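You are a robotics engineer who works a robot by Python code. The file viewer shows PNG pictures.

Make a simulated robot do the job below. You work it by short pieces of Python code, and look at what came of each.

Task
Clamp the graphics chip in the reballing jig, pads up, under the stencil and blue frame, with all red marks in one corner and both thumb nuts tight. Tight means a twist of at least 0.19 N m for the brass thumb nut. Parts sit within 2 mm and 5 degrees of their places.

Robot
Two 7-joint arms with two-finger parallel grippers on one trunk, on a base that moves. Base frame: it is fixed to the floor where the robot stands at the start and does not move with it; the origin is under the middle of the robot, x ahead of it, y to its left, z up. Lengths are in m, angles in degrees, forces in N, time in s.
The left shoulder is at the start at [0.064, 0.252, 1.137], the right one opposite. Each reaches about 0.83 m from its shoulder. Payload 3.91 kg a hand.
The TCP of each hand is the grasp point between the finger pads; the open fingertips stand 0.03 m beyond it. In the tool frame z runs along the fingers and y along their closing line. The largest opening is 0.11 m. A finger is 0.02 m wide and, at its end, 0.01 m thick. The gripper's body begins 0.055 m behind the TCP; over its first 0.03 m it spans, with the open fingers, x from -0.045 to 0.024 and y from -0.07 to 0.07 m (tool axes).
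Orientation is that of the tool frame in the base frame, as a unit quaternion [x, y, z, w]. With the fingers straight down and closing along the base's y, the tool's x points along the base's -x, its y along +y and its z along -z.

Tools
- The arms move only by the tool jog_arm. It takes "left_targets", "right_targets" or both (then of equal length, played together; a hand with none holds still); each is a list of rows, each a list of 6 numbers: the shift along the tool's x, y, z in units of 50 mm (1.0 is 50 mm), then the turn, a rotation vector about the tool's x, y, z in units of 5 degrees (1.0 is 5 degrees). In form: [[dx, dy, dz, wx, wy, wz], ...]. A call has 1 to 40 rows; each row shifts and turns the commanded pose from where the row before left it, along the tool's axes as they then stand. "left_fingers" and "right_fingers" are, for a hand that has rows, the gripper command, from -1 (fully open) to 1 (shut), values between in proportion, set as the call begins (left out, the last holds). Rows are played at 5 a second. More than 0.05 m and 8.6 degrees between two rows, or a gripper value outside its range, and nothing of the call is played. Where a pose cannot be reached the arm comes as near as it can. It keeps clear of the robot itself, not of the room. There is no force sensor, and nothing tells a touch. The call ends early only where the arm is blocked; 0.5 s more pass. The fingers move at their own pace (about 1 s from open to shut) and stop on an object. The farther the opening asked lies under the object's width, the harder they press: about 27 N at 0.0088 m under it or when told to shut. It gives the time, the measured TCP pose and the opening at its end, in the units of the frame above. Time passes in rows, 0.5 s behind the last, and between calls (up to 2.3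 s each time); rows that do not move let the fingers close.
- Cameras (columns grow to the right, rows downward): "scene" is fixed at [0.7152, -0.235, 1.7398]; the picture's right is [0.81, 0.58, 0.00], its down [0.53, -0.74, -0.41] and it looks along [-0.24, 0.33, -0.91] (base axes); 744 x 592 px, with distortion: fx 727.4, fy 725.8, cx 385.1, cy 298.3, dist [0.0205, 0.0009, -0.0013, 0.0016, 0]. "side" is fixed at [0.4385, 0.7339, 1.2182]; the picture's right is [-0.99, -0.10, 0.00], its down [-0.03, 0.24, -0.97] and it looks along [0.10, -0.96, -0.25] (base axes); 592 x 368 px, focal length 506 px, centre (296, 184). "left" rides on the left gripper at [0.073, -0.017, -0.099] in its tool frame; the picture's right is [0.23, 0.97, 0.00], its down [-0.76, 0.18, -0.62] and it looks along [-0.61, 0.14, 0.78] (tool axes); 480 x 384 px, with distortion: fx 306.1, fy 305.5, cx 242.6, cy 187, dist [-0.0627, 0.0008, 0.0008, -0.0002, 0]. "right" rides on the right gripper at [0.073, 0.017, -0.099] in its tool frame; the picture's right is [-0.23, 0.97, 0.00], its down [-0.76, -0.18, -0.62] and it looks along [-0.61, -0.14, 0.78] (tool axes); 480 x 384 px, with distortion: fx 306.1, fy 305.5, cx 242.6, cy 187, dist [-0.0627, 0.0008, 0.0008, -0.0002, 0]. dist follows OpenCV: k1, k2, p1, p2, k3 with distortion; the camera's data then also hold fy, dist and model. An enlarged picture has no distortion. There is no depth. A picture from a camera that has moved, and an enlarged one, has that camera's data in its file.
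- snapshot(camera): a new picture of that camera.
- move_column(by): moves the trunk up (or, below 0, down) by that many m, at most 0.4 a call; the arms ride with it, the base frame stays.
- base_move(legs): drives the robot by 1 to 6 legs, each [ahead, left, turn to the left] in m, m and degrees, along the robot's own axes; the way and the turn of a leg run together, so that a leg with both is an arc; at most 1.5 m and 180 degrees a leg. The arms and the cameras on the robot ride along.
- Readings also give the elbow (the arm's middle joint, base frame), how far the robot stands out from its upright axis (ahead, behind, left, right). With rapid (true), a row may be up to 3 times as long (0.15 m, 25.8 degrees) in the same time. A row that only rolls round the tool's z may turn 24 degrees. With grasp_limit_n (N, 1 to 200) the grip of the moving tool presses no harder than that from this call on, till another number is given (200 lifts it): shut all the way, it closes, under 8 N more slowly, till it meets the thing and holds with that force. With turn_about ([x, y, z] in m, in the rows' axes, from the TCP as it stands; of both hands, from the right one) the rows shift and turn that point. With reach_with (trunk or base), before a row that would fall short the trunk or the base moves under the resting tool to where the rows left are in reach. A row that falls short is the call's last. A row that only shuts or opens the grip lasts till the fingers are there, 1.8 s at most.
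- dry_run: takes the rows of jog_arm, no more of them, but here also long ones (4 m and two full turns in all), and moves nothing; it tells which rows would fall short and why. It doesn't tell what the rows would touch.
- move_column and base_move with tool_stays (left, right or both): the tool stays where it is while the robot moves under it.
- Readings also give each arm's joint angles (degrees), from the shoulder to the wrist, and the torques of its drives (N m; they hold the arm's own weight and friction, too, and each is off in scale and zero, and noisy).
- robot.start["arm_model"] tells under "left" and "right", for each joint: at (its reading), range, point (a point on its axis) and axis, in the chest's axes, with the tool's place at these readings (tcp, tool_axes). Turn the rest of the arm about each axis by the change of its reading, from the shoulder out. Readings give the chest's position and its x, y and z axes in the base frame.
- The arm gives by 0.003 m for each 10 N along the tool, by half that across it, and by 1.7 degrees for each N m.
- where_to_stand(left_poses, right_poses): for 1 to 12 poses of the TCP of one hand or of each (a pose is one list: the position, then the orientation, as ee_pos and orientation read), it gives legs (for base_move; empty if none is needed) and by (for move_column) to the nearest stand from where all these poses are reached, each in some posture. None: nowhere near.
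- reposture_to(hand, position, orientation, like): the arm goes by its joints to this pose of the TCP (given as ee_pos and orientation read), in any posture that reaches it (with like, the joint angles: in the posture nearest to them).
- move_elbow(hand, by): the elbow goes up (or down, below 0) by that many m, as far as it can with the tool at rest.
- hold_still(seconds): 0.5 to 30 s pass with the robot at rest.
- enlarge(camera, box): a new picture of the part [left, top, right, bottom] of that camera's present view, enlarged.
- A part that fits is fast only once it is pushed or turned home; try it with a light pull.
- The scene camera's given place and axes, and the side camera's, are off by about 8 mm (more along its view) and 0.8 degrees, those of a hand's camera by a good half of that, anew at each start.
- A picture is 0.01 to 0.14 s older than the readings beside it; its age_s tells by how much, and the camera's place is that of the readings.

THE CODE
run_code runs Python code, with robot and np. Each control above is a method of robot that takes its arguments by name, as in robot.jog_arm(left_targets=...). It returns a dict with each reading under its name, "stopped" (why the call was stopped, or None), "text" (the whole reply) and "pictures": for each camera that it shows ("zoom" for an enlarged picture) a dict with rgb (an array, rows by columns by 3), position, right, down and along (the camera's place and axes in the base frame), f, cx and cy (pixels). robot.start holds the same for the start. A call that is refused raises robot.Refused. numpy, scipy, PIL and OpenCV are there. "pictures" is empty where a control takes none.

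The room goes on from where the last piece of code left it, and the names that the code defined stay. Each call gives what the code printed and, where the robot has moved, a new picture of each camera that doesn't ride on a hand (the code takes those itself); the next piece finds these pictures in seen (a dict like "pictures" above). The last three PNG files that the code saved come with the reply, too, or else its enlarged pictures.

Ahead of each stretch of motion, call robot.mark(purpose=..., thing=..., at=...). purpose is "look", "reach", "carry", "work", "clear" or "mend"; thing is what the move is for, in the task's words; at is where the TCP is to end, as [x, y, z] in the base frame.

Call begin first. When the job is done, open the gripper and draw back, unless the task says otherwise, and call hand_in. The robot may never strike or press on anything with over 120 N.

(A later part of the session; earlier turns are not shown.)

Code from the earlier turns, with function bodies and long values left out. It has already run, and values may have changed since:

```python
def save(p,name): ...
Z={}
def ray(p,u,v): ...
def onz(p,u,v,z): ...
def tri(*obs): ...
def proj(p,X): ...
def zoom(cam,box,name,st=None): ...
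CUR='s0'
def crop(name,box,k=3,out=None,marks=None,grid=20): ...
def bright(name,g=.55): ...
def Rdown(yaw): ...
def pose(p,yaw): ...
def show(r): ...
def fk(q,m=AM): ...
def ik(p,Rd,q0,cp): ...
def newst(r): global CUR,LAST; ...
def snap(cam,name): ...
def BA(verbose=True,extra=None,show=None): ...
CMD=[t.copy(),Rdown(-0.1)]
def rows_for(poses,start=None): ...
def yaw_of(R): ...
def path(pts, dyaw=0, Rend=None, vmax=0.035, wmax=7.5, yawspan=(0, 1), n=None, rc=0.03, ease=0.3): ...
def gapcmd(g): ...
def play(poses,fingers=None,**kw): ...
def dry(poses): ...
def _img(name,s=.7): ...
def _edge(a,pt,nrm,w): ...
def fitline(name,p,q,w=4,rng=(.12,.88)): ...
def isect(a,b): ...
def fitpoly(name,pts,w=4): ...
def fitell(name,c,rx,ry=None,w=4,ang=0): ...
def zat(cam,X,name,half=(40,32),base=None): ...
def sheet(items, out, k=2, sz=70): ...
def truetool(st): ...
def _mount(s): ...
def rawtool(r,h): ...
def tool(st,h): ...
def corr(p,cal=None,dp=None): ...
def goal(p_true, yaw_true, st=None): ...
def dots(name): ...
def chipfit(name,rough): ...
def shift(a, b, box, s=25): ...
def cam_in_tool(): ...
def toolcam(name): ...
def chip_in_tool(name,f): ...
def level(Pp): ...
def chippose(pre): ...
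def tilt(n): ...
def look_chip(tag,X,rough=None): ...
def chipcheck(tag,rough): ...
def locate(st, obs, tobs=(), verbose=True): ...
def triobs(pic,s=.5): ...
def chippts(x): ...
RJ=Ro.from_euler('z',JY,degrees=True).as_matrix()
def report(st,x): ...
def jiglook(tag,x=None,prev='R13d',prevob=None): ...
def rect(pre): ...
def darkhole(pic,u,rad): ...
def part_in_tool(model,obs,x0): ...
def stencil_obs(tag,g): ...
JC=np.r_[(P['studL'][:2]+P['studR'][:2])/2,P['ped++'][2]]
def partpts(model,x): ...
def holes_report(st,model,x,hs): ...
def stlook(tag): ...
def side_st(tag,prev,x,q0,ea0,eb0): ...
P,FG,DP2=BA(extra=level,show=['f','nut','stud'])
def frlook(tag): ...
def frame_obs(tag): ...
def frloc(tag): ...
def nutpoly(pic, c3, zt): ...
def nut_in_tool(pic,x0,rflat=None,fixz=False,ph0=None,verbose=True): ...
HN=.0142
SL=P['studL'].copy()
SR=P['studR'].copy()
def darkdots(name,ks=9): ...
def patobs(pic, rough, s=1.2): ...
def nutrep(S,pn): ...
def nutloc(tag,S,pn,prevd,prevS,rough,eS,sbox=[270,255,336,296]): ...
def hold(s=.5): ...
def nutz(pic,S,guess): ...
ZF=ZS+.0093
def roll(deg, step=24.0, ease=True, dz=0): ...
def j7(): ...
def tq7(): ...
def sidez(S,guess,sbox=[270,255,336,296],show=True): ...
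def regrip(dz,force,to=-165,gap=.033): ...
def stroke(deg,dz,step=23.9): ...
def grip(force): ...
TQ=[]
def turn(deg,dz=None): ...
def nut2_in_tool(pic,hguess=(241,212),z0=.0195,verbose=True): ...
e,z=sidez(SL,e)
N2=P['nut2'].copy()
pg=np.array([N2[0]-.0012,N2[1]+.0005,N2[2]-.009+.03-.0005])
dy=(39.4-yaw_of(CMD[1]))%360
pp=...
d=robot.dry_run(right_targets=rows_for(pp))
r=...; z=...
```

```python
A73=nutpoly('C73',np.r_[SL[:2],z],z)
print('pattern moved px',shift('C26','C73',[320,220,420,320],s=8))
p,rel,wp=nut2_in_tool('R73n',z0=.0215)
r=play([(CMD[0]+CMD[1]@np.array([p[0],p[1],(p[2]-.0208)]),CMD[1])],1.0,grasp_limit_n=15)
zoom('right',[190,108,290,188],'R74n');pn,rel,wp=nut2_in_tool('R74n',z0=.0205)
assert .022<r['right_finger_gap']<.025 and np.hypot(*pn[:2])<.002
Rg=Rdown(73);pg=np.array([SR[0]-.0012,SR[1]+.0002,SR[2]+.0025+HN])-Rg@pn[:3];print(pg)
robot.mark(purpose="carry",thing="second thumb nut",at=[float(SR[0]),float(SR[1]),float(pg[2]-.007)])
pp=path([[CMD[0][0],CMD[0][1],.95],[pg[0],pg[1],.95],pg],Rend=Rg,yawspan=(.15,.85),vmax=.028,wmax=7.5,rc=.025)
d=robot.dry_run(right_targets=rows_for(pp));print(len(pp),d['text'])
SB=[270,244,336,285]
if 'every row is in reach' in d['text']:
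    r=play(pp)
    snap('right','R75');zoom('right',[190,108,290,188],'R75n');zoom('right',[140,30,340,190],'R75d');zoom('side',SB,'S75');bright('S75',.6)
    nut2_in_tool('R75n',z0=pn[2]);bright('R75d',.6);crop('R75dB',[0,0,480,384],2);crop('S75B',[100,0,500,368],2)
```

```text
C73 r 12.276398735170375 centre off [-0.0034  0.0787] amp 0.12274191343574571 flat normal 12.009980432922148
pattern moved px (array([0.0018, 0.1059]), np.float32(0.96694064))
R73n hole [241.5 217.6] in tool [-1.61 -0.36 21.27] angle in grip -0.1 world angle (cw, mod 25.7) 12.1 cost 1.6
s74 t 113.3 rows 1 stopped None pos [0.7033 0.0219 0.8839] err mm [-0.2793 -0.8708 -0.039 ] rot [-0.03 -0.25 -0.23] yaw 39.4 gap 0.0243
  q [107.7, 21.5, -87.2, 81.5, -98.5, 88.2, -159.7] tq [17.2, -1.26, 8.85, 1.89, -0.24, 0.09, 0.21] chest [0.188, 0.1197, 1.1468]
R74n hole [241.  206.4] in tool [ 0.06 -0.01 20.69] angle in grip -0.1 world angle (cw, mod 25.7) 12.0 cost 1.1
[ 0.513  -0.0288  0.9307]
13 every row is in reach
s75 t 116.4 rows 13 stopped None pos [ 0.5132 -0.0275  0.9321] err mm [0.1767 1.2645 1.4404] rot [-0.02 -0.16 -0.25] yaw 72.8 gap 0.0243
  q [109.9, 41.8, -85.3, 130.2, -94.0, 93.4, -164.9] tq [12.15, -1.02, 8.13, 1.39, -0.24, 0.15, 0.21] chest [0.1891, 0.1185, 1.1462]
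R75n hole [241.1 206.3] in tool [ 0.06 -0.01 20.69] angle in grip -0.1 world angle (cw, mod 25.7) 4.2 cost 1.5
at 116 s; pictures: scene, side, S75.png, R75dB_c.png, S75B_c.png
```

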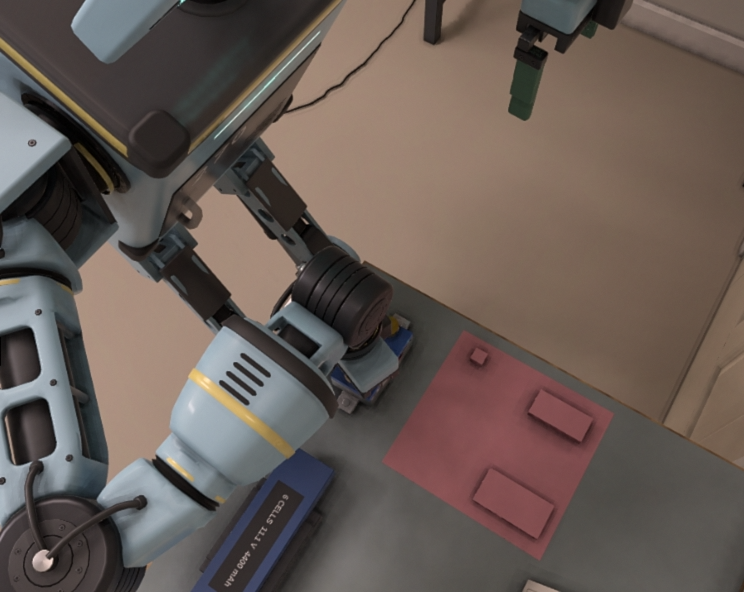

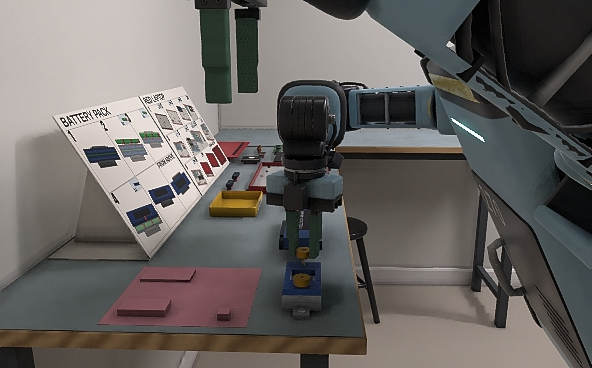

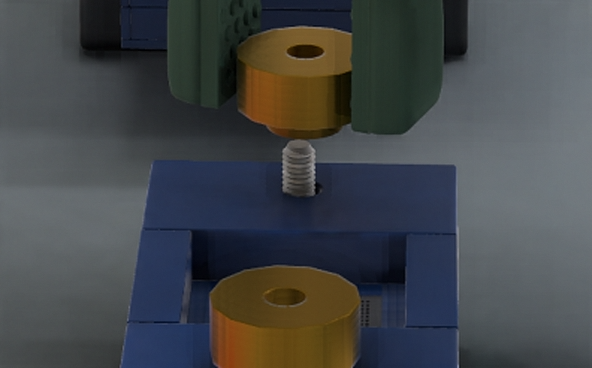

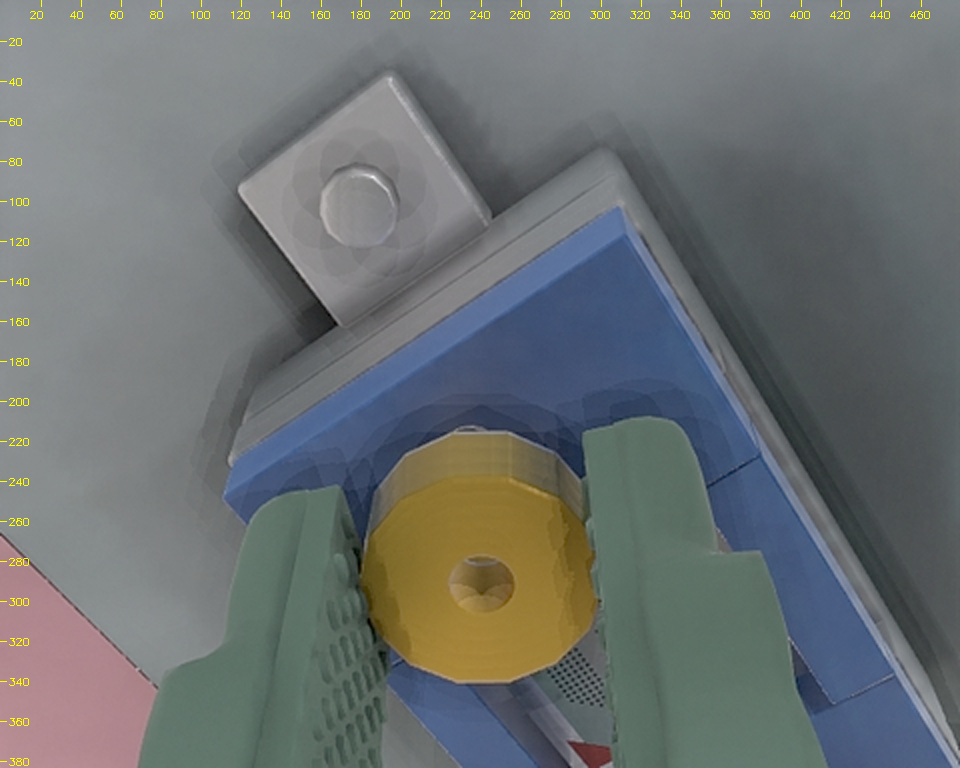

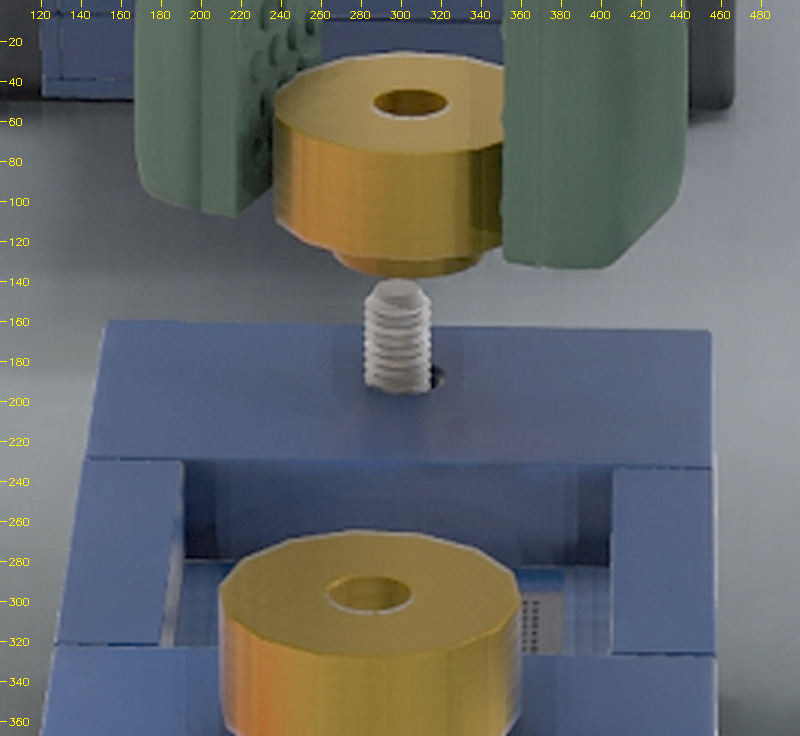

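```python
c73=corr(Z['C73'])
q=fitpoly('C73',[(117,388),(383,2),(610,132),(345,529)],2.5);print(q)
for n,u in zip(('b--','b-+','b++','b+-'),q): P[n]=onz(c73,*u,ZF);print(n,RJ.T@(P[n]-JC)*1e3)
for n,u in(('m--',(202,265.5)),('m-+',(302,118))): P[n]=onz(c73,*u,ZF);print(n,RJ.T@(P[n]-JC)*1e3)
e=fitell('S75',(305,50.5),18.7,7.3,w=2);print(e)
sd_=corr(Z['S75'])
print('corner check in side',proj(sd_,P['b--']),proj(sd_,P['b+-']))
OB2={'b--':(311,115.5),'b+-':(111,248),'m--':(380,226),'m-+':(447,336.5)}
locate(CUR,[('R75d',n,*u,1) for n,u in OB2.items()],[('S75',pn[:3],*e[0],.8)]);d=nutrep(SR,pn);eS=e[0]
```

```text
[[114.5871 388.5811]
 [381.3276   1.3849]
 [610.0009 131.9145]
 [347.7713 529.4629]]
b-- [-28.7171 -50.0007  12.8941]
b-+ [-28.2118  49.8422  12.8941]
b++ [27.5442 49.7815 12.8941]
b+- [ 26.8785 -50.0519  12.8941]
m-- [-28.106  -18.8052  12.8941]
m-+ [-28.1906  19.0707  12.8941]
(array([304.7777,  50.9405]), 6.79150915145874, 18.438230514526367, 90.1282958984375)
corner check in side [457.7437 168.0816] [154.6283 163.1598]
locate s75 [-0.3425  0.3203 -0.1908] [ 0.0263  0.1023 -0.1518] res [ 1.6 -1.   0.8 -0.9 -1.1  1.3 -0.2 -0.1  0.9  0.3] sd [0.128  0.1704 0.1349]
nut bottom vs stud tip [-1.2357  1.3001  3.9877] tool z [ 0.0001  0.0005 -1.    ] true-cmd [-0.0399  1.0825  1.4877]
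at 116 s; pictures: none, as the robot has not moved
```

```python
for n,xy in{'b--':(-28.3,-50.0),'b+-':(27.5,-50.05),'m--':(-28.3,-19.0),'m-+':(-28.25,19.0)}.items(): P[n]=np.r_[(JC+RJ@np.r_[xy,0]*1e-3)[:2],ZF]
locate(CUR,[('R75d',n,*u,1) for n,u in OB2.items()],[('S75',pn[:3],*e[0],.8)]);d=nutrep(SR,pn)
r=play(path([CMD[0]+np.array([-d[0]*.7,-d[1]*.7,-.0028])],n=2))
def nutloc2(tag):
    zoom('right',[140,30,340,190],'R%sd'%tag);zoom('side',SB,'S'+tag);bright('S'+tag,.6);crop('S%sB'%tag,[100,0,500,368],2);ob=[]
    for n,u in OB2.items():
        if n=='b+-': b=[100,228,121,256]
        else: b=[int(u[0])-15,int(u[1])-15,int(u[0])+15,int(u[1])+15]
        sh,q=shift('R75d','R%sd'%tag,b,s=16);print(n,sh,q)
        if q>.85: ob.append(('R%sd'%tag,n,*(np.array(u)+sh),1))
    sh,q=shift('S75','S'+tag,[275,35,335,66],s=60);print('side',sh,q)
    locate(CUR,ob,[('S'+tag,pn[:3],*(eS+sh),.8)]);return nutrep(SR,pn),eS+sh
d,e76=nutloc2('76')
```

```text
locate s75 [-0.2707  0.3188 -0.1444] [-0.0031  0.0205 -0.045 ] res [ 0.8 -0.  -0.7 -0.2 -0.1  0.3  0.2 -0.2  0.2 -0.1] sd [0.1281 0.1704 0.1349]
nut bottom vs stud tip [-1.114   1.2807  4.0342] tool z [ 0.0016 -0.     -1.    ] true-cmd [0.0319 1.081  1.5341]
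s76 t 117.3 rows 2 stopped None pos [ 0.5148 -0.0297  0.9288] err mm [ 0.9969 -0.039   0.9404] rot [-0.02 -0.16 -0.25] yaw 72.8 gap 0.0243
  q [109.5, 42.2, -85.6, 130.0, -94.6, 93.2, -165.5] tq [12.04, -1.98, 8.11, 1.05, -0.19, 0.17, 0.18] chest [0.1891, 0.1185, 1.1462]
b-- [11.0806 10.2484] 0.944534
b+- [ 7.3535 10.869 ] 0.78919756
m-- [11.1971 10.9008] 0.94359636
m-+ [10.8936 11.2857] 0.95502776
side [-6.9135 14.5572] 0.9694721
locate s76 [-0.254   0.4239 -0.2519] [-0.0166  0.0233 -0.0143] res [ 0.9 -0.1 -0.3  0.2  0.  -0.5  0.4  0.1] sd [0.1276 0.1906 0.1397]
nut bottom vs stud tip [ 0.249  -0.5655  0.4407] tool z [ 0.0012 -0.0012 -1.    ] true-cmd [0.628  0.1718 0.7406]
at 117 s; pictures: scene, side, R76d.png, S76.png, S76B_c.png
```

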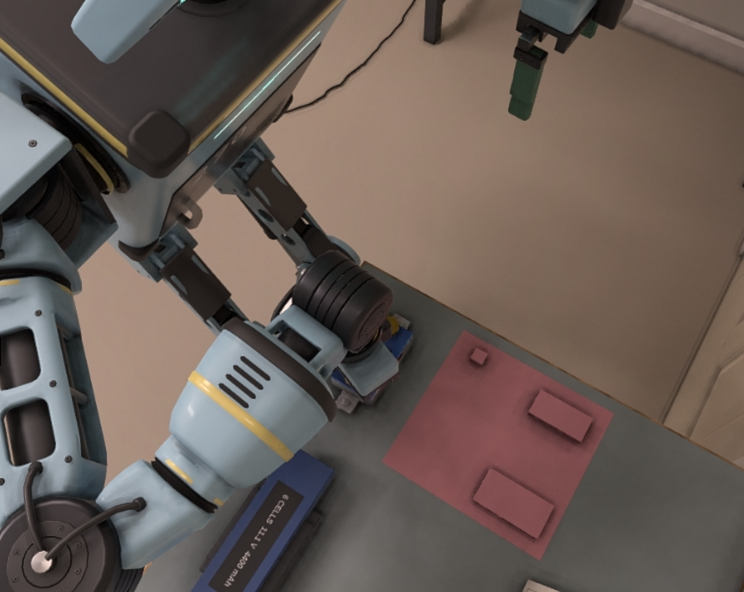

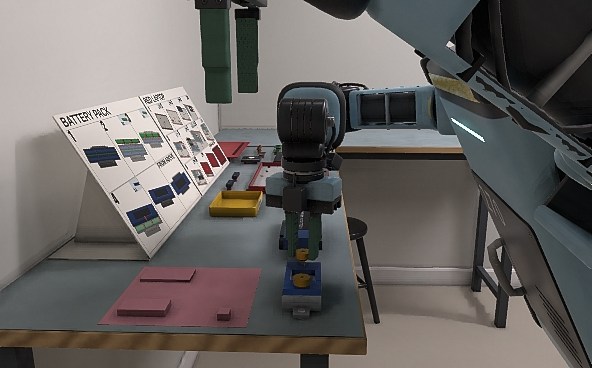

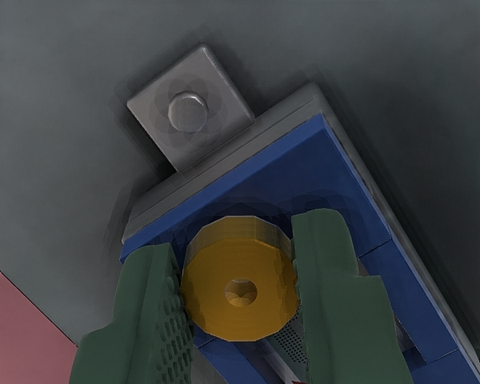

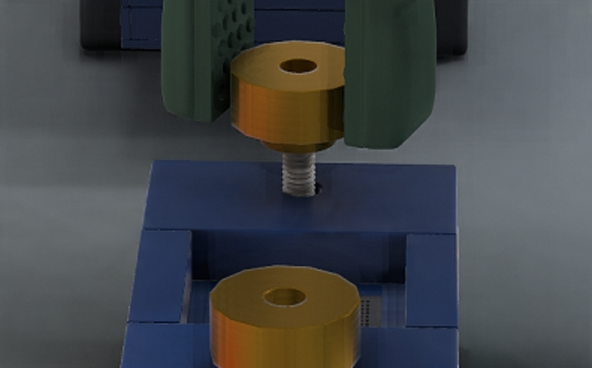

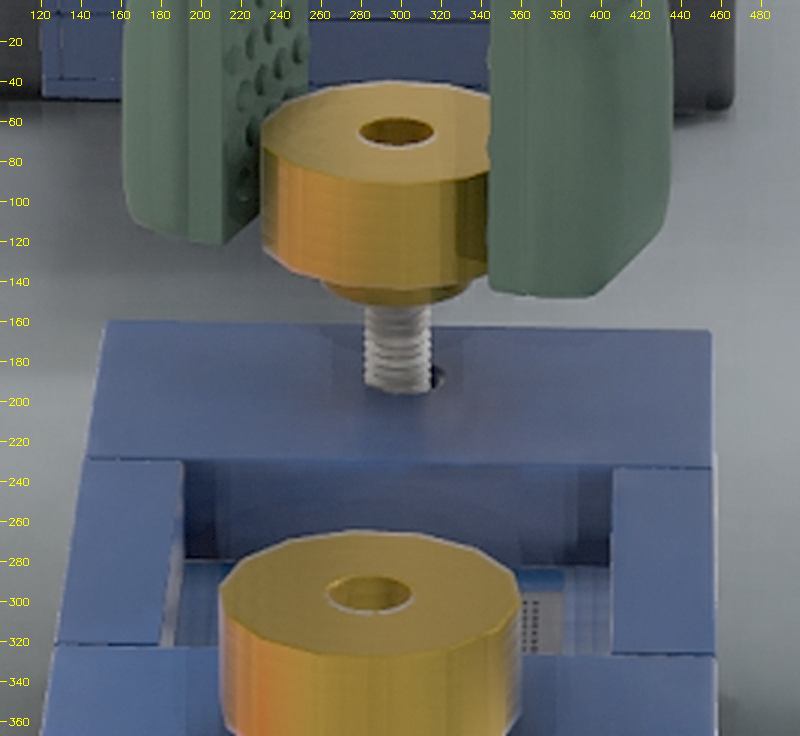

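```python
def nutzR(guess):
    n='N'+CUR;zoom('side',SB,n);bright(n,.6);crop(n+'B',[100,0,500,368],2,out='nut_side.png')
    e=fitell(n,guess,18.5,7,w=2.5);o,d=ray(corr(Z[n]),*e[0]);X=o+d*(SR[1]-o[1])/d[1];b=(X[2]-HN-SR[2])*1e3
    print(n,'hole px',e[0],'x off %.2f'%((X[0]-SR[0])*1e3),'nut bottom vs tip %.2f'%b);return e[0],b
robot.mark(purpose="work",thing="second thumb nut",at=[float(SR[0]),float(SR[1]),0.918])
r=play(path([CMD[0]+np.array([-.0001,.0003,-.003])],n=2))
zoom('side',SB,'S77');sh,q=shift('S75','S77',[275,35,335,66],s=60);e,b=nutzR(eS+sh)
if b<-1.5:
    r=play(path([CMD[0]+np.array([0,0,(-6.0-b)*1e-3])],n=2))
    zoom('side',SB,'S78');sh,q=shift('S75','S78',[275,35,335,66],s=70);e,b=nutzR(eS+sh)
zoom('right',[190,108,290,188],'T'+CUR);nut2_in_tool('T'+CUR,z0=pn[2])
```

```text
s77 t 118.0 rows 2 stopped None pos [ 0.5133 -0.0285  0.9256] err mm [-0.4031  0.861   0.7404] rot [-0.09 -0.07 -0.25] yaw 72.8 gap 0.0243
  q [109.0, 41.9, -85.9, 130.0, -95.3, 92.9, -165.3] tq [11.99, -1.3, 8.27, 1.74, -0.19, 0.1, 0.19] chest [0.1892, 0.1186, 1.1462]
Ns77 hole px [298.3805  89.5084] x off 0.14 nut bottom vs tip -3.93
s78 t 118.7 rows 2 stopped None pos [ 0.5144 -0.0287  0.923 ] err mm [0.6969 0.661  0.2064] rot [ 0.04 -0.25 -0.25] yaw 72.8 gap 0.0243
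  q [108.9, 42.0, -86.0, 130.0, -95.5, 92.9, -165.3] tq [11.16, -0.9, 7.73, 1.8, -0.12, 0.05, 0.16] chest [0.1892, 0.1184, 1.1462]
Ns78 hole px [298.5731  95.6466] x off 0.11 nut bottom vs tip -5.11
Ts78 hole [240.9 205.3] in tool [ 0.11 -0.01 20.86] angle in grip -0.2 world angle (cw, mod 25.7) 4.2 cost 2.5
at 119 s; pictures: scene, side, Ns78.png, nut_side.png, Ts78.png
```

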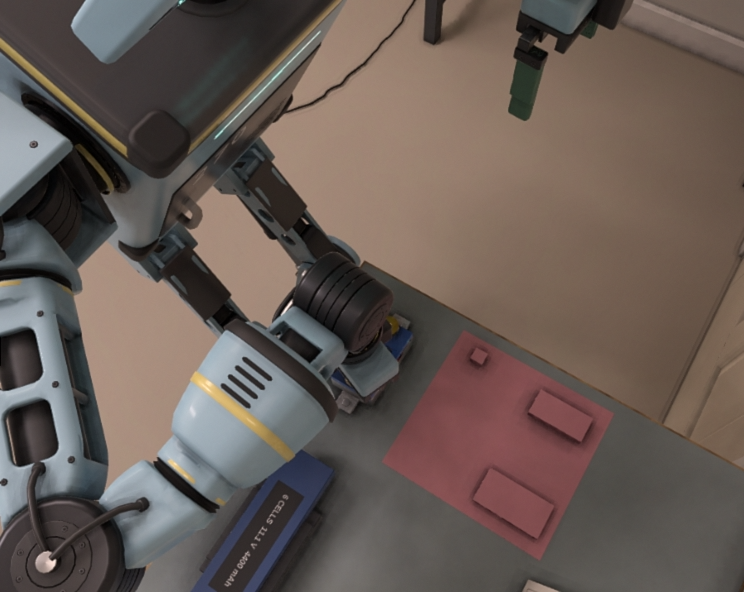

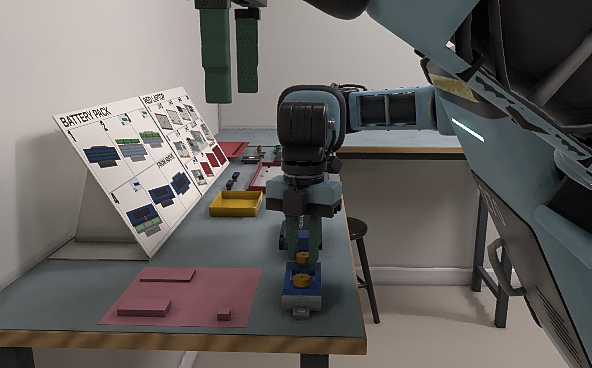

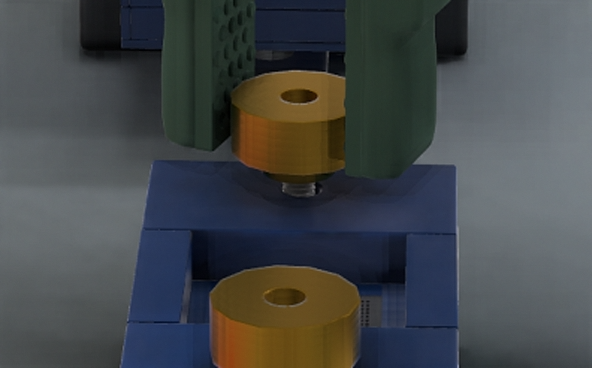

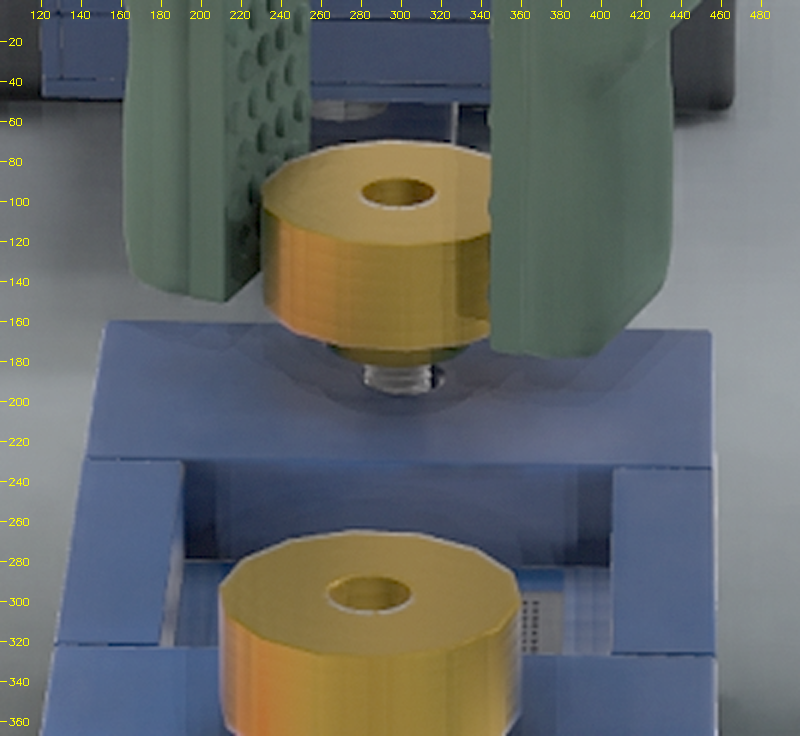

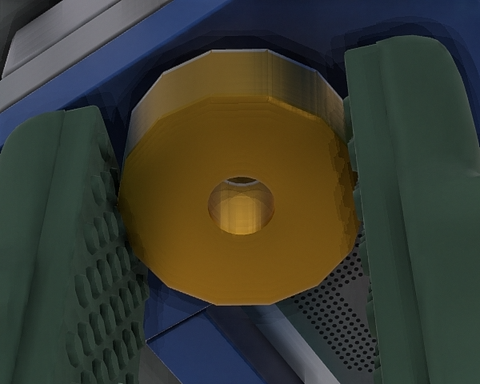

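```python
b0=b
for i in range(4):
    if i: grip(18)
    deg=165.5-j7();r=play(stroke(deg,-deg/360*.001-(.0002 if i==0 else 0)))
    if i==0:
        e,b=nutzR(e+[0,4.6])
        if b>b0-.6: print('not caught');break
    if r['stopped'] or tq7()>.33: print('torque rose');break
    pic=regrip(0,18);e,b=nutzR(e+[0,4.6 if i else 0]);nut2_in_tool(pic)
```

```text
s79 t 122.3 rows 16 stopped None pos [ 0.5135 -0.0295  0.9222] err mm [-0.2031 -0.139   0.5253] rot [-0.05 -0.25 -0.27] yaw 101.9 gap 0.0239
  q [97.6, 40.6, -73.9, 130.2, -99.4, 101.8, 164.2] tq [11.4, -0.64, 7.95, 2.52, 0.14, 0.57, 0.22] chest [0.1895, 0.1187, 1.146]
Ns79 hole px [298.6663 100.3786] x off 0.09 nut bottom vs tip -6.02
s80 t 122.8 rows 1 stopped None pos [ 0.5129 -0.0287  0.9219] err mm [-0.8031  0.661   0.2253] rot [-0.05 -0.25 -0.43] yaw 101.8 gap 0.0329
  q [97.6, 40.7, -73.9, 130.3, -99.4, 101.8, 164.4] tq [11.95, -0.14, 7.81, 2.16, -0.17, 0.09, 0.13] chest [0.1891, 0.1184, 1.146]
s81 t 126.2 rows 15 stopped None pos [ 0.5146 -0.0286  0.9218] err mm [0.8969 0.761  0.1253] rot [0.09 0.07 0.01] yaw 71.6 gap 0.0329
  q [108.9, 42.2, -86.4, 129.9, -95.5, 92.3, -164.4] tq [11.64, -1.11, 7.96, 1.26, -0.21, 0.14, 0.22] chest [0.1891, 0.1185, 1.1463]
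Ns81 hole px [298.8356 100.4828] x off 0.06 nut bottom vs tip -6.04
Gs81 hole [238.  211.4] in tool [-0.05 -0.37 20.11] angle in grip -5.6 world angle (cw, mod 25.7) -0.1 cost 0.9
s82 t 127.1 rows 1 stopped None pos [ 0.5149 -0.0287  0.9218] err mm [1.1969 0.661  0.1253] rot [0.03 0.16 0.01] yaw 71.6 gap 0.0236
  q [108.9, 42.2, -86.4, 129.9, -95.5, 92.3, -164.4] tq [11.85, -0.99, 8.2, 1.31, -0.01, 0.12, 0.12] chest [0.1891, 0.1185, 1.1463]
s83 t 130.7 rows 16 stopped None pos [ 0.5152 -0.0299  0.9196] err mm [ 1.4969 -0.539  -1.1583] rot [ 0.16  0.02 -0.09] yaw 101.6 gap 0.0236
  q [97.6, 40.7, -74.0, 130.0, -99.3, 101.6, 164.6] tq [11.88, -0.91, 8.25, 1.87, -0.22, 0.32, 0.21] chest [0.1897, 0.1193, 1.1458]
s84 t 131.2 rows 1 stopped None pos [ 0.5139 -0.0293  0.9208] err mm [0.1969 0.061  0.0417] rot [ 0.18 -0.14 -0.25] yaw 101.4 gap 0.0331
  q [97.5, 40.8, -73.9, 130.2, -99.3, 101.6, 164.7] tq [11.85, -0.52, 7.87, 1.9, -0.15, 0.16, 0.14] chest [0.1896, 0.1193, 1.1458]
s85 t 134.7 rows 15 stopped None pos [ 0.5143 -0.0297  0.9195] err mm [ 0.5969 -0.339  -1.2583] rot [ 0.16 -0.03  0.05] yaw 71.4 gap 0.0331
  q [108.7, 42.2, -86.2, 130.0, -95.8, 92.3, -164.2] tq [11.86, -0.76, 8.0, 1.7, -0.24, 0.09, 0.18] chest [0.1896, 0.1193, 1.1461]
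Ns85 hole px [298.536  105.1623] x off 0.11 nut bottom vs tip -6.94
Gs85 hole [238.5 211.6] in tool [ 0.29 -0.22 19.52] angle in grip -9.9 world angle (cw, mod 25.7) -4.2 cost 1.0
s86 t 135.5 rows 1 stopped None pos [ 0.5145 -0.0299  0.9195] err mm [ 0.7969 -0.539  -1.2583] rot [ 0.32 -0.05 -0.36] yaw 71.0 gap 0.0224
  q [108.6, 42.2, -86.2, 130.0, -95.9, 92.4, -163.8] tq [12.08, -1.66, 8.03, 1.5, -0.17, 0.23, 0.23] chest [0.1896, 0.1193, 1.1461]
s87 t 139.1 rows 16 stopped None pos [ 0.5152 -0.0299  0.9186] err mm [ 1.4969 -0.539  -1.2436] rot [ 0.25 -0.05 -0.33] yaw 101.8 gap 0.0224
  q [97.5, 40.8, -74.5, 130.0, -99.6, 101.0, 164.4] tq [11.68, -1.43, 8.49, 3.16, 0.49, 0.23, 0.22] chest [0.1909, 0.1196, 1.1457]
s88 t 139.6 rows 1 stopped None pos [ 0.5118 -0.0288  0.9209] err mm [-1.9031  0.561   1.0564] rot [ 0.09 -0.07 -0.65] yaw 101.4 gap 0.0326
  q [97.5, 40.8, -74.4, 130.2, -99.5, 101.2, 164.7] tq [12.41, -0.89, 7.77, 2.1, -0.19, 0.17, 0.14] chest [0.1892, 0.1193, 1.1456]
s89 t 143.1 rows 15 stopped None pos [ 0.5136 -0.0293  0.9196] err mm [-0.1031  0.061  -0.2436] rot [ 0.07 -0.09 -0.03] yaw 71.8 gap 0.0326
  q [109.1, 42.2, -87.5, 130.0, -95.9, 91.5, -164.4] tq [12.08, -0.75, 8.37, 1.7, -0.11, 0.22, 0.18] chest [0.1896, 0.1188, 1.1462]
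Ns89 hole px [298.7587 110.0622] x off 0.07 nut bottom vs tip -7.89
Gs89 hole [232.9 214.6] in tool [-0.05 -0.89 19.73] angle in grip 11.5 world angle (cw, mod 25.7) -8.8 cost 1.1
s90 t 143.9 rows 1 stopped None pos [ 0.5142 -0.0293  0.922 ] err mm [0.4969 0.061  2.1564] rot [ 0.07 -0.09 -0.03] yaw 71.8 gap 0.024
  q [109.2, 42.2, -87.3, 129.9, -95.8, 91.6, -164.5] tq [12.0, -1.45, 8.0, 1.9, -0.12, 0.15, 0.19] chest [0.1896, 0.1187, 1.1462]
s91 t 147.5 rows 16 stopped None pos [ 0.5146 -0.0294  0.9203] err mm [ 0.8969 -0.039   1.3731] rot [-0.   -0.   -0.35] yaw 101.4 gap 0.0239
  q [97.9, 40.7, -74.4, 130.0, -99.3, 101.3, 164.7] tq [10.5, -0.6, 6.87, 2.04, 0.31, 0.62, 0.24] chest [0.1899, 0.1198, 1.1448]
s92 t 148.0 rows 1 stopped None pos [ 0.5129 -0.0293  0.9182] err mm [-0.8031  0.061  -0.7269] rot [-0.   -0.   -0.52] yaw 101.3 gap 0.0327
  q [97.8, 40.8, -74.5, 130.1, -99.4, 101.3, 164.8] tq [12.31, -1.16, 7.95, 1.73, -0.09, 0.24, 0.12] chest [0.1897, 0.1196, 1.1448]
s93 t 151.4 rows 15 stopped None pos [ 0.512  -0.03    0.9179] err mm [-1.7031 -0.639  -1.0269] rot [ 0.32 -0.05 -0.15] yaw 71.4 gap 0.0327
  q [108.9, 42.2, -87.1, 130.2, -96.1, 91.7, -164.0] tq [11.71, -1.63, 8.09, 1.77, -0.21, 0.17, 0.18] chest [0.1889, 0.1186, 1.1458]
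Ns93 hole px [298.6204 114.6426] x off 0.09 nut bottom vs tip -8.77
Gs93 hole [227.3 223.6] in tool [-0.11 -1.47 18.39] angle in grip 4.4 world angle (cw, mod 25.7) 10.1 cost 1.2
at 151 s; pictures: scene, side, Gs93.png, Ns93.png, nut_side.png
```

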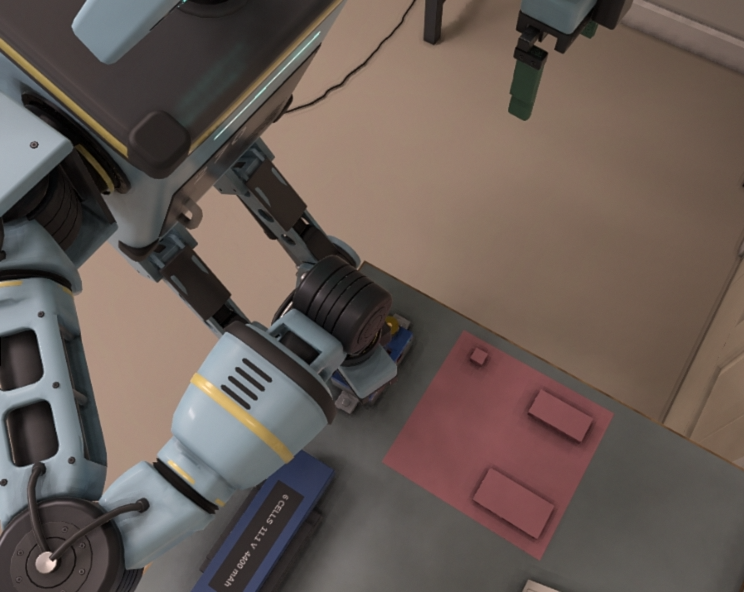

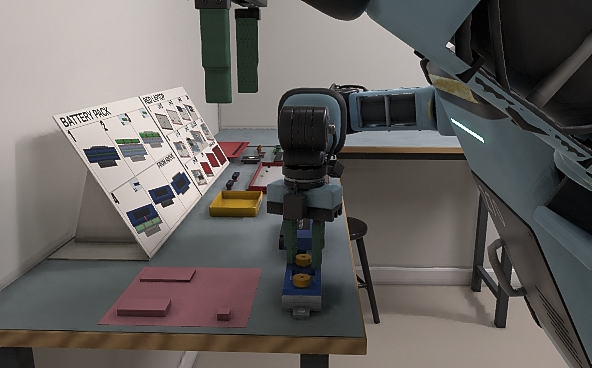

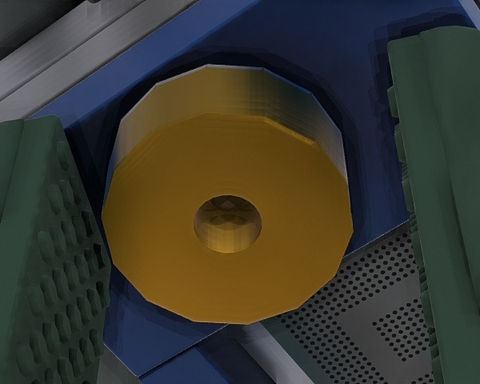

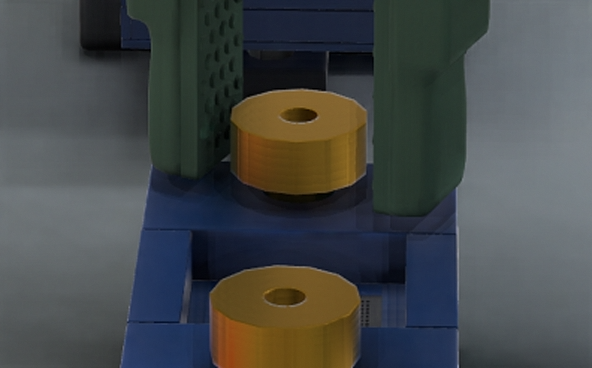

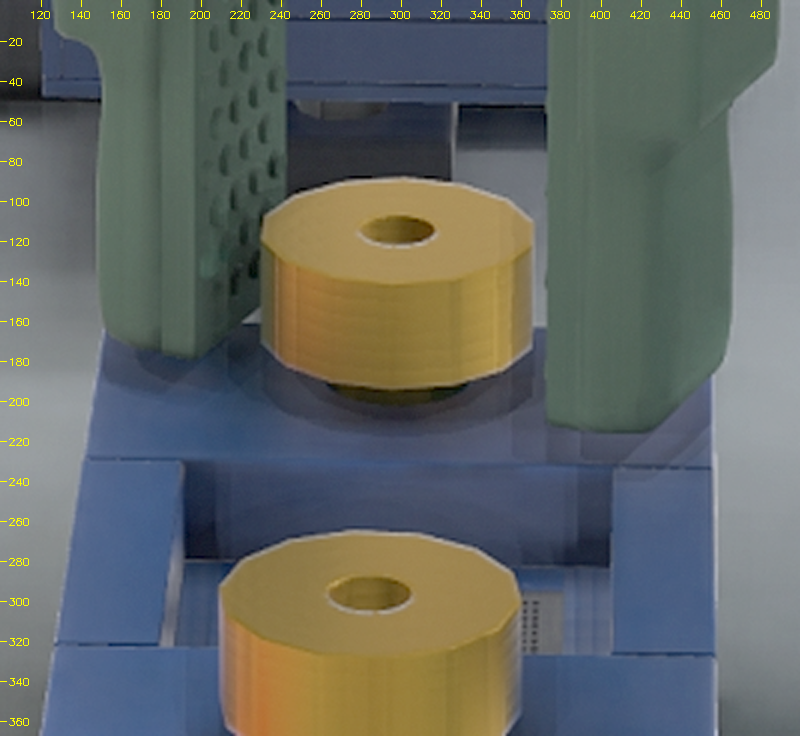

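```python
play([(CMD[0]+CMD[1]@np.array([0,-.0007,-.0005]),CMD[1])],1.0,grasp_limit_n=200)
zoom('right',[190,108,290,188],'T'+CUR);nut2_in_tool('T'+CUR)
TQ=[]
r=turn(150);nut2_in_tool('T'+CUR)
while not r['stopped'] and tq7()<.53 and j7()<160:
    r=turn(min(45 if tq7()<.40 else 22,166-j7()));nut2_in_tool('T'+CUR)
print(TQ)
zoom('side',SB,'N'+CUR)
```

```text
s94 t 152.0 rows 1 stopped None pos [ 0.5147 -0.0289  0.9178] err mm [ 0.3327  0.682  -1.6269] rot [ 0.2  -0.28 -0.4 ] yaw 71.2 gap 0.024
  q [108.9, 42.3, -87.0, 130.1, -96.3, 91.7, -163.8] tq [11.85, -0.93, 8.34, 2.21, 0.52, 0.22, 0.14] chest [0.1892, 0.1189, 1.1458]
Ts94 hole [240.9 219. ] in tool [ 0.14 -0.01 18.32] angle in grip 4.2 world angle (cw, mod 25.7) 10.1 cost 1.2
s95 t 154.1 rows 9 stopped None pos [ 0.5148 -0.0289  0.9175] err mm [ 0.4327  0.682  -1.5103] rot [ 0.07  0.09 -0.32] yaw -78.7 gap 0.024
  q [104.0, 41.8, -82.1, 129.8, -97.7, 95.5, -14.6] tq [14.58, -1.03, 10.85, 1.8, -0.43, 0.46, 0.3] chest [0.1886, 0.1202, 1.1468]
Ts95 hole [240.9 218.8] in tool [ 0.56  0.1  17.93] angle in grip 3.9 world angle (cw, mod 25.7) 5.5 cost 5.6
s96 t 155.2 rows 4 stopped None pos [ 0.5148 -0.0289  0.9175] err mm [ 0.4327  0.682  -1.3853] rot [ 0.15  0.21 -0.04] yaw -123.4 gap 0.024
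  q [102.6, 41.6, -80.6, 129.7, -98.0, 96.6, 30.1] tq [13.88, -0.27, 10.36, 1.74, -0.47, 0.16, 0.37] chest [0.1885, 0.1202, 1.1468]
Ts96 hole [240.8 218.8] in tool [-0.04 -0.06 18.58] angle in grip 4.0 world angle (cw, mod 25.7) -1.2 cost 1.7
s97 t 156.3 rows 4 stopped None pos [ 0.5137 -0.0296  0.9185] err mm [-0.6673 -0.018  -0.2603] rot [-0.1  -0.13 -0.35] yaw -168.7 gap 0.0226
  q [101.5, 41.4, -78.9, 129.9, -98.5, 97.9, 75.3] tq [12.21, -1.94, 8.01, 2.54, 0.05, -0.16, 0.26] chest [0.1901, 0.1195, 1.1452]
Ts97 hole [241.5 213.2] in tool [ 4.51  1.44 13.54] angle in grip 4.4 world angle (cw, mod 25.7) -6.9 cost 96.7
s98 t 158.0 rows 4 stopped None pos [ 0.5136 -0.0299  0.9185] err mm [-0.7673 -0.318  -0.1353] rot [-0.07 -0.22 -0.06] yaw 146.5 gap 0.0225
  q [99.7, 41.1, -77.1, 129.9, -99.1, 99.4, 119.7] tq [14.22, -0.63, 9.66, 2.52, -0.18, 0.37, 0.33] chest [0.1901, 0.1198, 1.1453]
Ts98 hole [239.6 214.7] in tool [-0.83 -0.12 20.26] angle in grip 2.7 world angle (cw, mod 25.7) 10.4 cost 23.1
s99 t 159.2 rows 4 stopped None pos [ 0.5134 -0.0301  0.9185] err mm [-0.9673 -0.518  -0.0103] rot [-0.25  0.06  0.26] yaw 101.9 gap 0.0223
  q [97.8, 40.7, -75.0, 129.8, -99.7, 101.1, 164.2] tq [12.77, -0.85, 9.27, 1.48, -0.31, 0.17, 0.64] chest [0.19, 0.1197, 1.1455]
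Ts99 hole [242.1 215.6] in tool [-0.85 -0.1  20.27] angle in grip 0.6 world angle (cw, mod 25.7) 1.7 cost 53.7
[('s95', -14.6, 0.3), ('s96', 30.1, 0.37), ('s97', 75.3, 0.26), ('s98', 119.7, 0.33), ('s99', 164.2, 0.64)]
at 159 s; pictures: scene, side, Ts98.png, Ts99.png, Ns99.png
```

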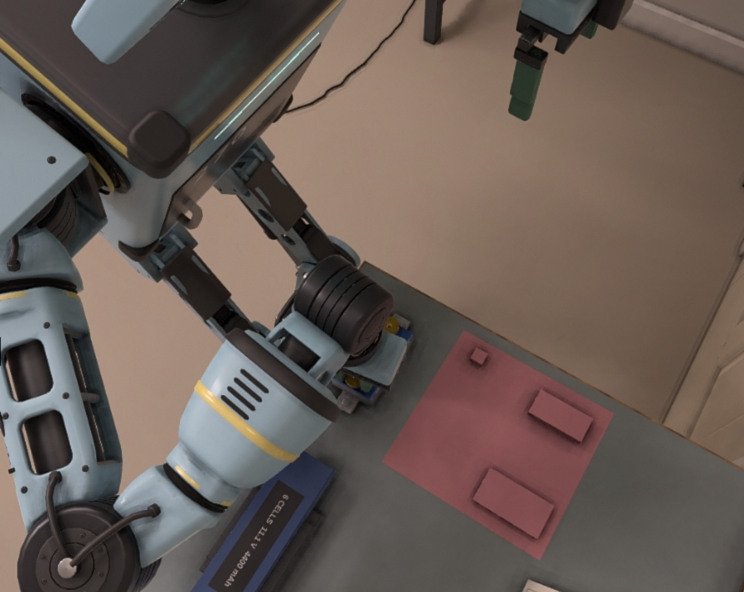

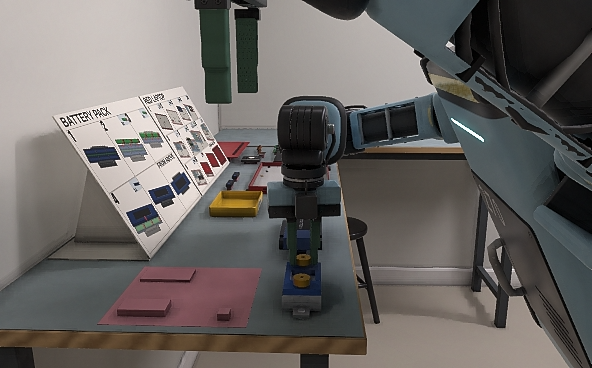

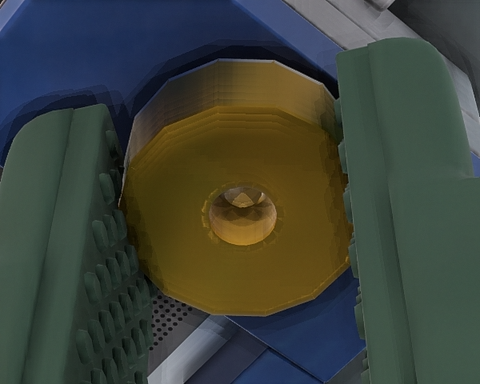

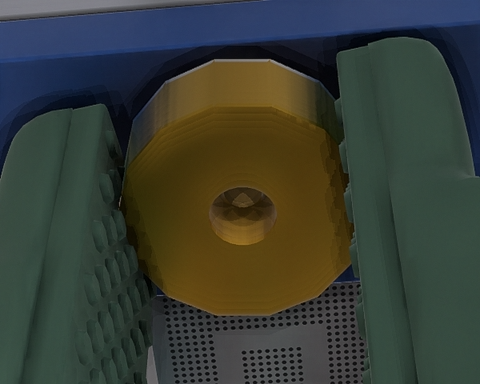

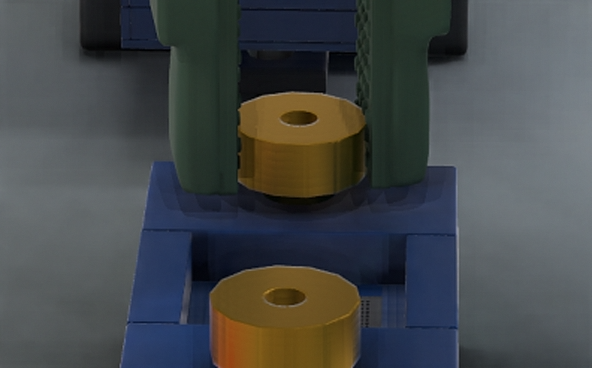

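```python
e,b=nutzR(e+[0,3.5])
robot.mark(purpose="clear",thing="second thumb nut",at=[0.5,-0.15,1.04])
r=play([(CMD[0],CMD[1])],gapcmd(.06))
zoom('right',[190,108,290,188],'G'+CUR);nut2_in_tool('G'+CUR)
pp=path([[CMD[0][0],CMD[0][1],1.0],[.5,-.15,1.04]],dyaw=40,yawspan=(.25,1),vmax=.035,rc=.04)
d=robot.dry_run(right_targets=rows_for(pp));print(len(pp),d['text'])
if 'every row is in reach' in d['text'] and r['right_finger_gap']>.05:
    r=play(pp,-1.0)
    zoom('scene',[311,311,435,409],'Cend');zoom('side',[262,250,344,320],'Send');bright('Send',.6);crop('SendB',[130,0,460,368],3)
    e2,b2=nutzR(e);e1_,z1=sidez(SL,(284.7,197.6))
    print('nut 1 angle before',A73);nutpoly('Cend',np.r_[SL[:2],z1],z1)
    print('pattern moved px',shift('C26','Cend',[320,220,420,320],s=8))
    save(Z['Cend'],'Cend.png');crop('SendB',[130,0,460,368],3);zoom('scene',[300,300,640,570],'Call')
```

```text
Ns99 hole px [298.4955 117.5177] x off 0.11 nut bottom vs tip -9.32
s100 t 160.6 rows 1 stopped None pos [ 0.5143 -0.03    0.9168] err mm [-0.0673 -0.418  -1.7103] rot [-0.07 -0.09 -0.32] yaw 101.3 gap 0.0594
  q [97.7, 40.7, -75.0, 129.7, -99.8, 101.0, 164.7] tq [11.71, -0.43, 7.75, 1.91, -0.24, 0.12, 0.15] chest [0.1899, 0.1198, 1.1455]
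Gs100 hole [246.3 217.1] in tool [-0.36  0.42 19.2 ] angle in grip 0.1 world angle (cw, mod 25.7) 1.7 cost 15.5
10 every row is in reach
s101 t 163.1 rows 10 stopped None pos [ 0.5004 -0.1515  1.0417] err mm [ 0.4 -1.5  1.7] rot [ 0.   -0.   -0.24] yaw 141.4 gap 0.1103
  q [116.5, 64.2, -69.5, 133.3, -75.9, 104.7, 109.3] tq [9.1, -1.61, 7.76, -0.73, -0.1, 0.06, 0.17] chest [0.19, 0.12, 1.1455]
Ns101 hole px [298.9093 117.7711] x off 0.04 nut bottom vs tip -9.37
Ns101 hole px [284.926  197.8045] x off -0.05 nut bottom vs tip -9.34 above frame 0.22
nut 1 angle before 12.009980432922148
Cend r 12.269531054621247 centre off [-0.0011  0.0826] amp 0.12194962309865597 flat normal 11.887543932283249
pattern moved px (array([0.0627, 0.2022]), np.float32(0.93370646))
at 163 s; pictures: scene, side, Cend.png, SendB_c.png, Call.png
```

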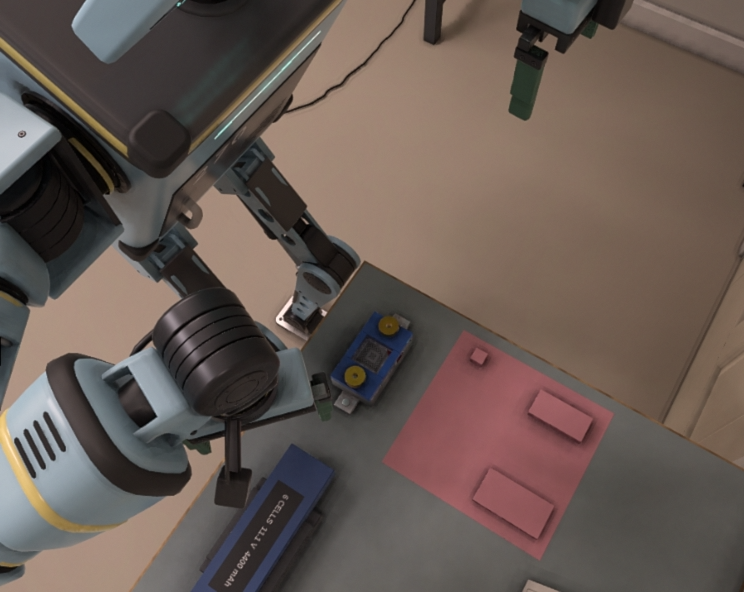

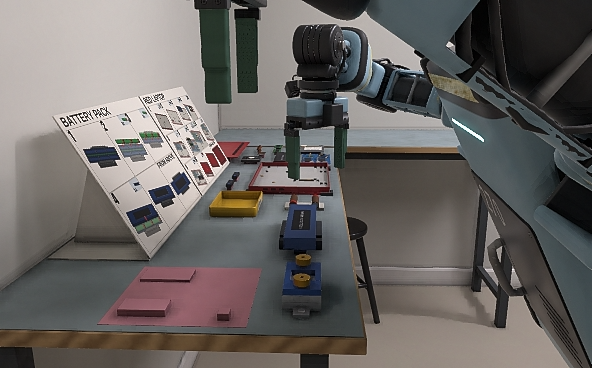

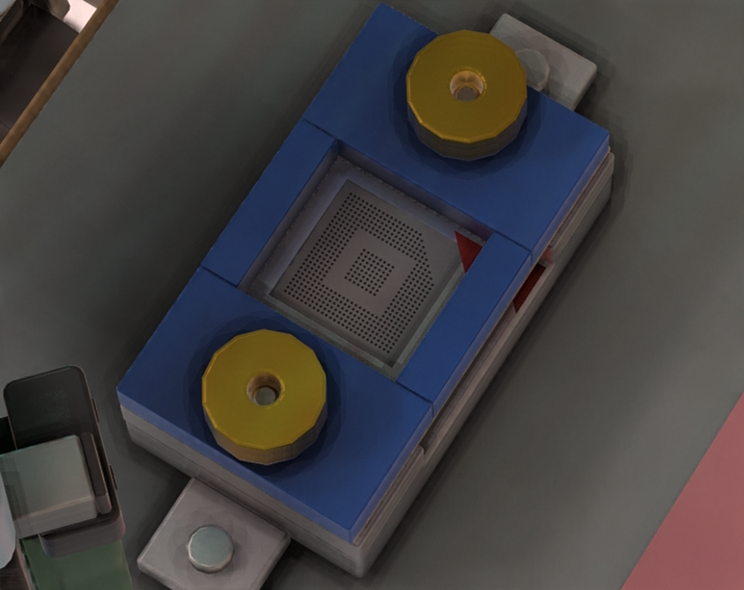

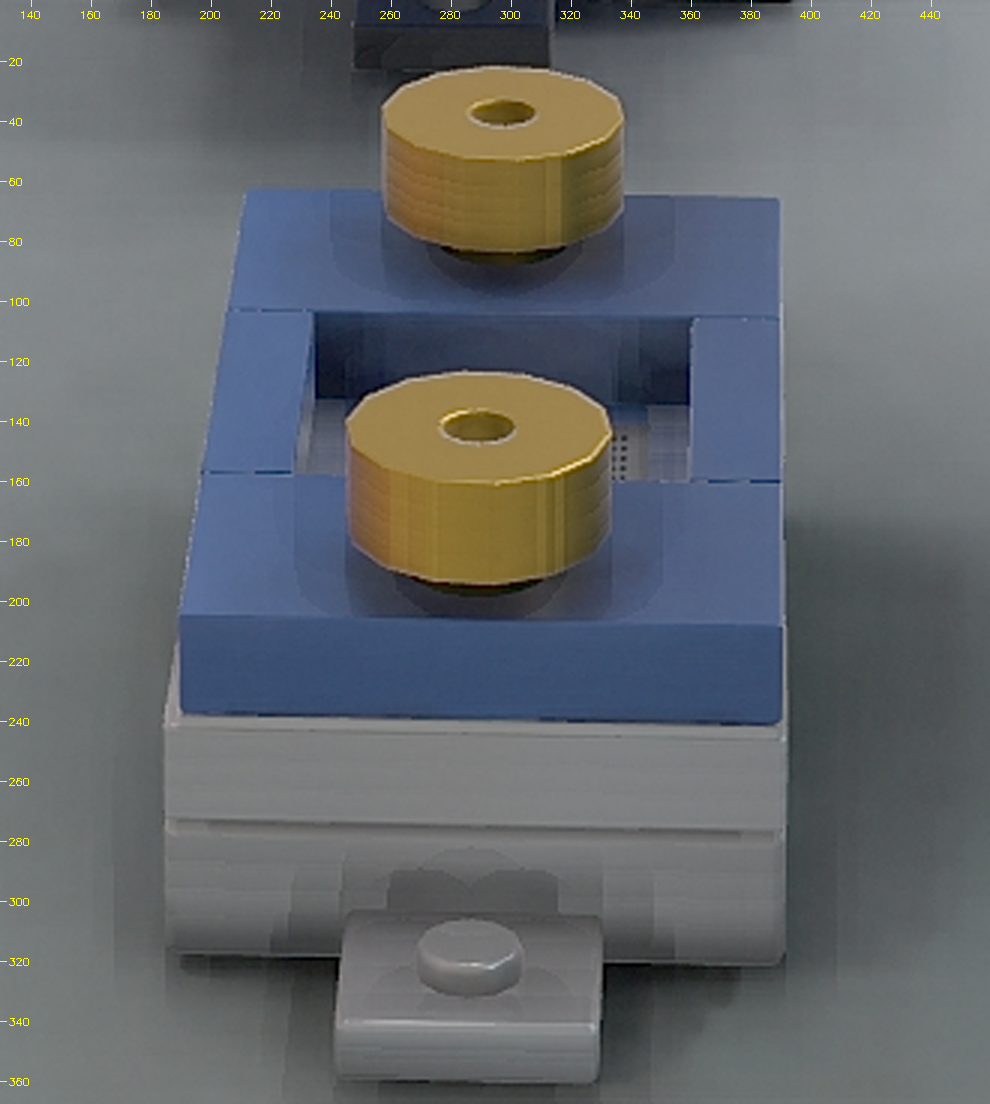

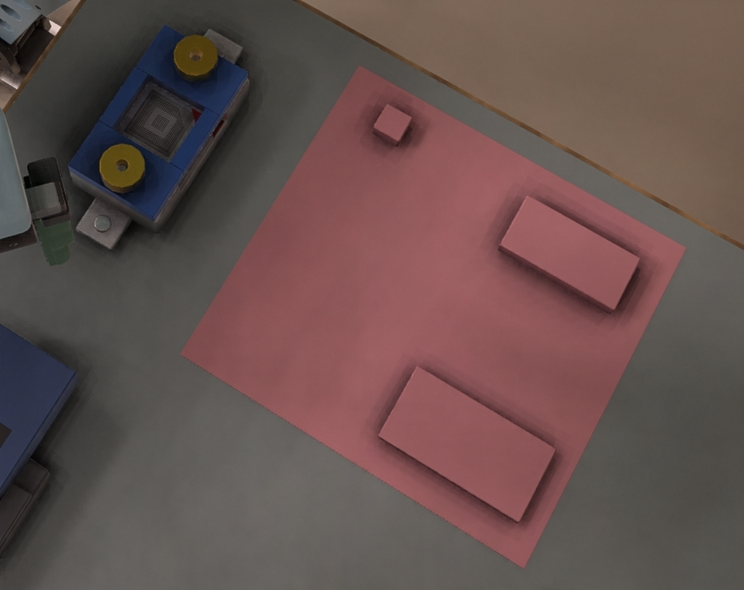

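Request:
hand_in()

```text
Handed in.
```

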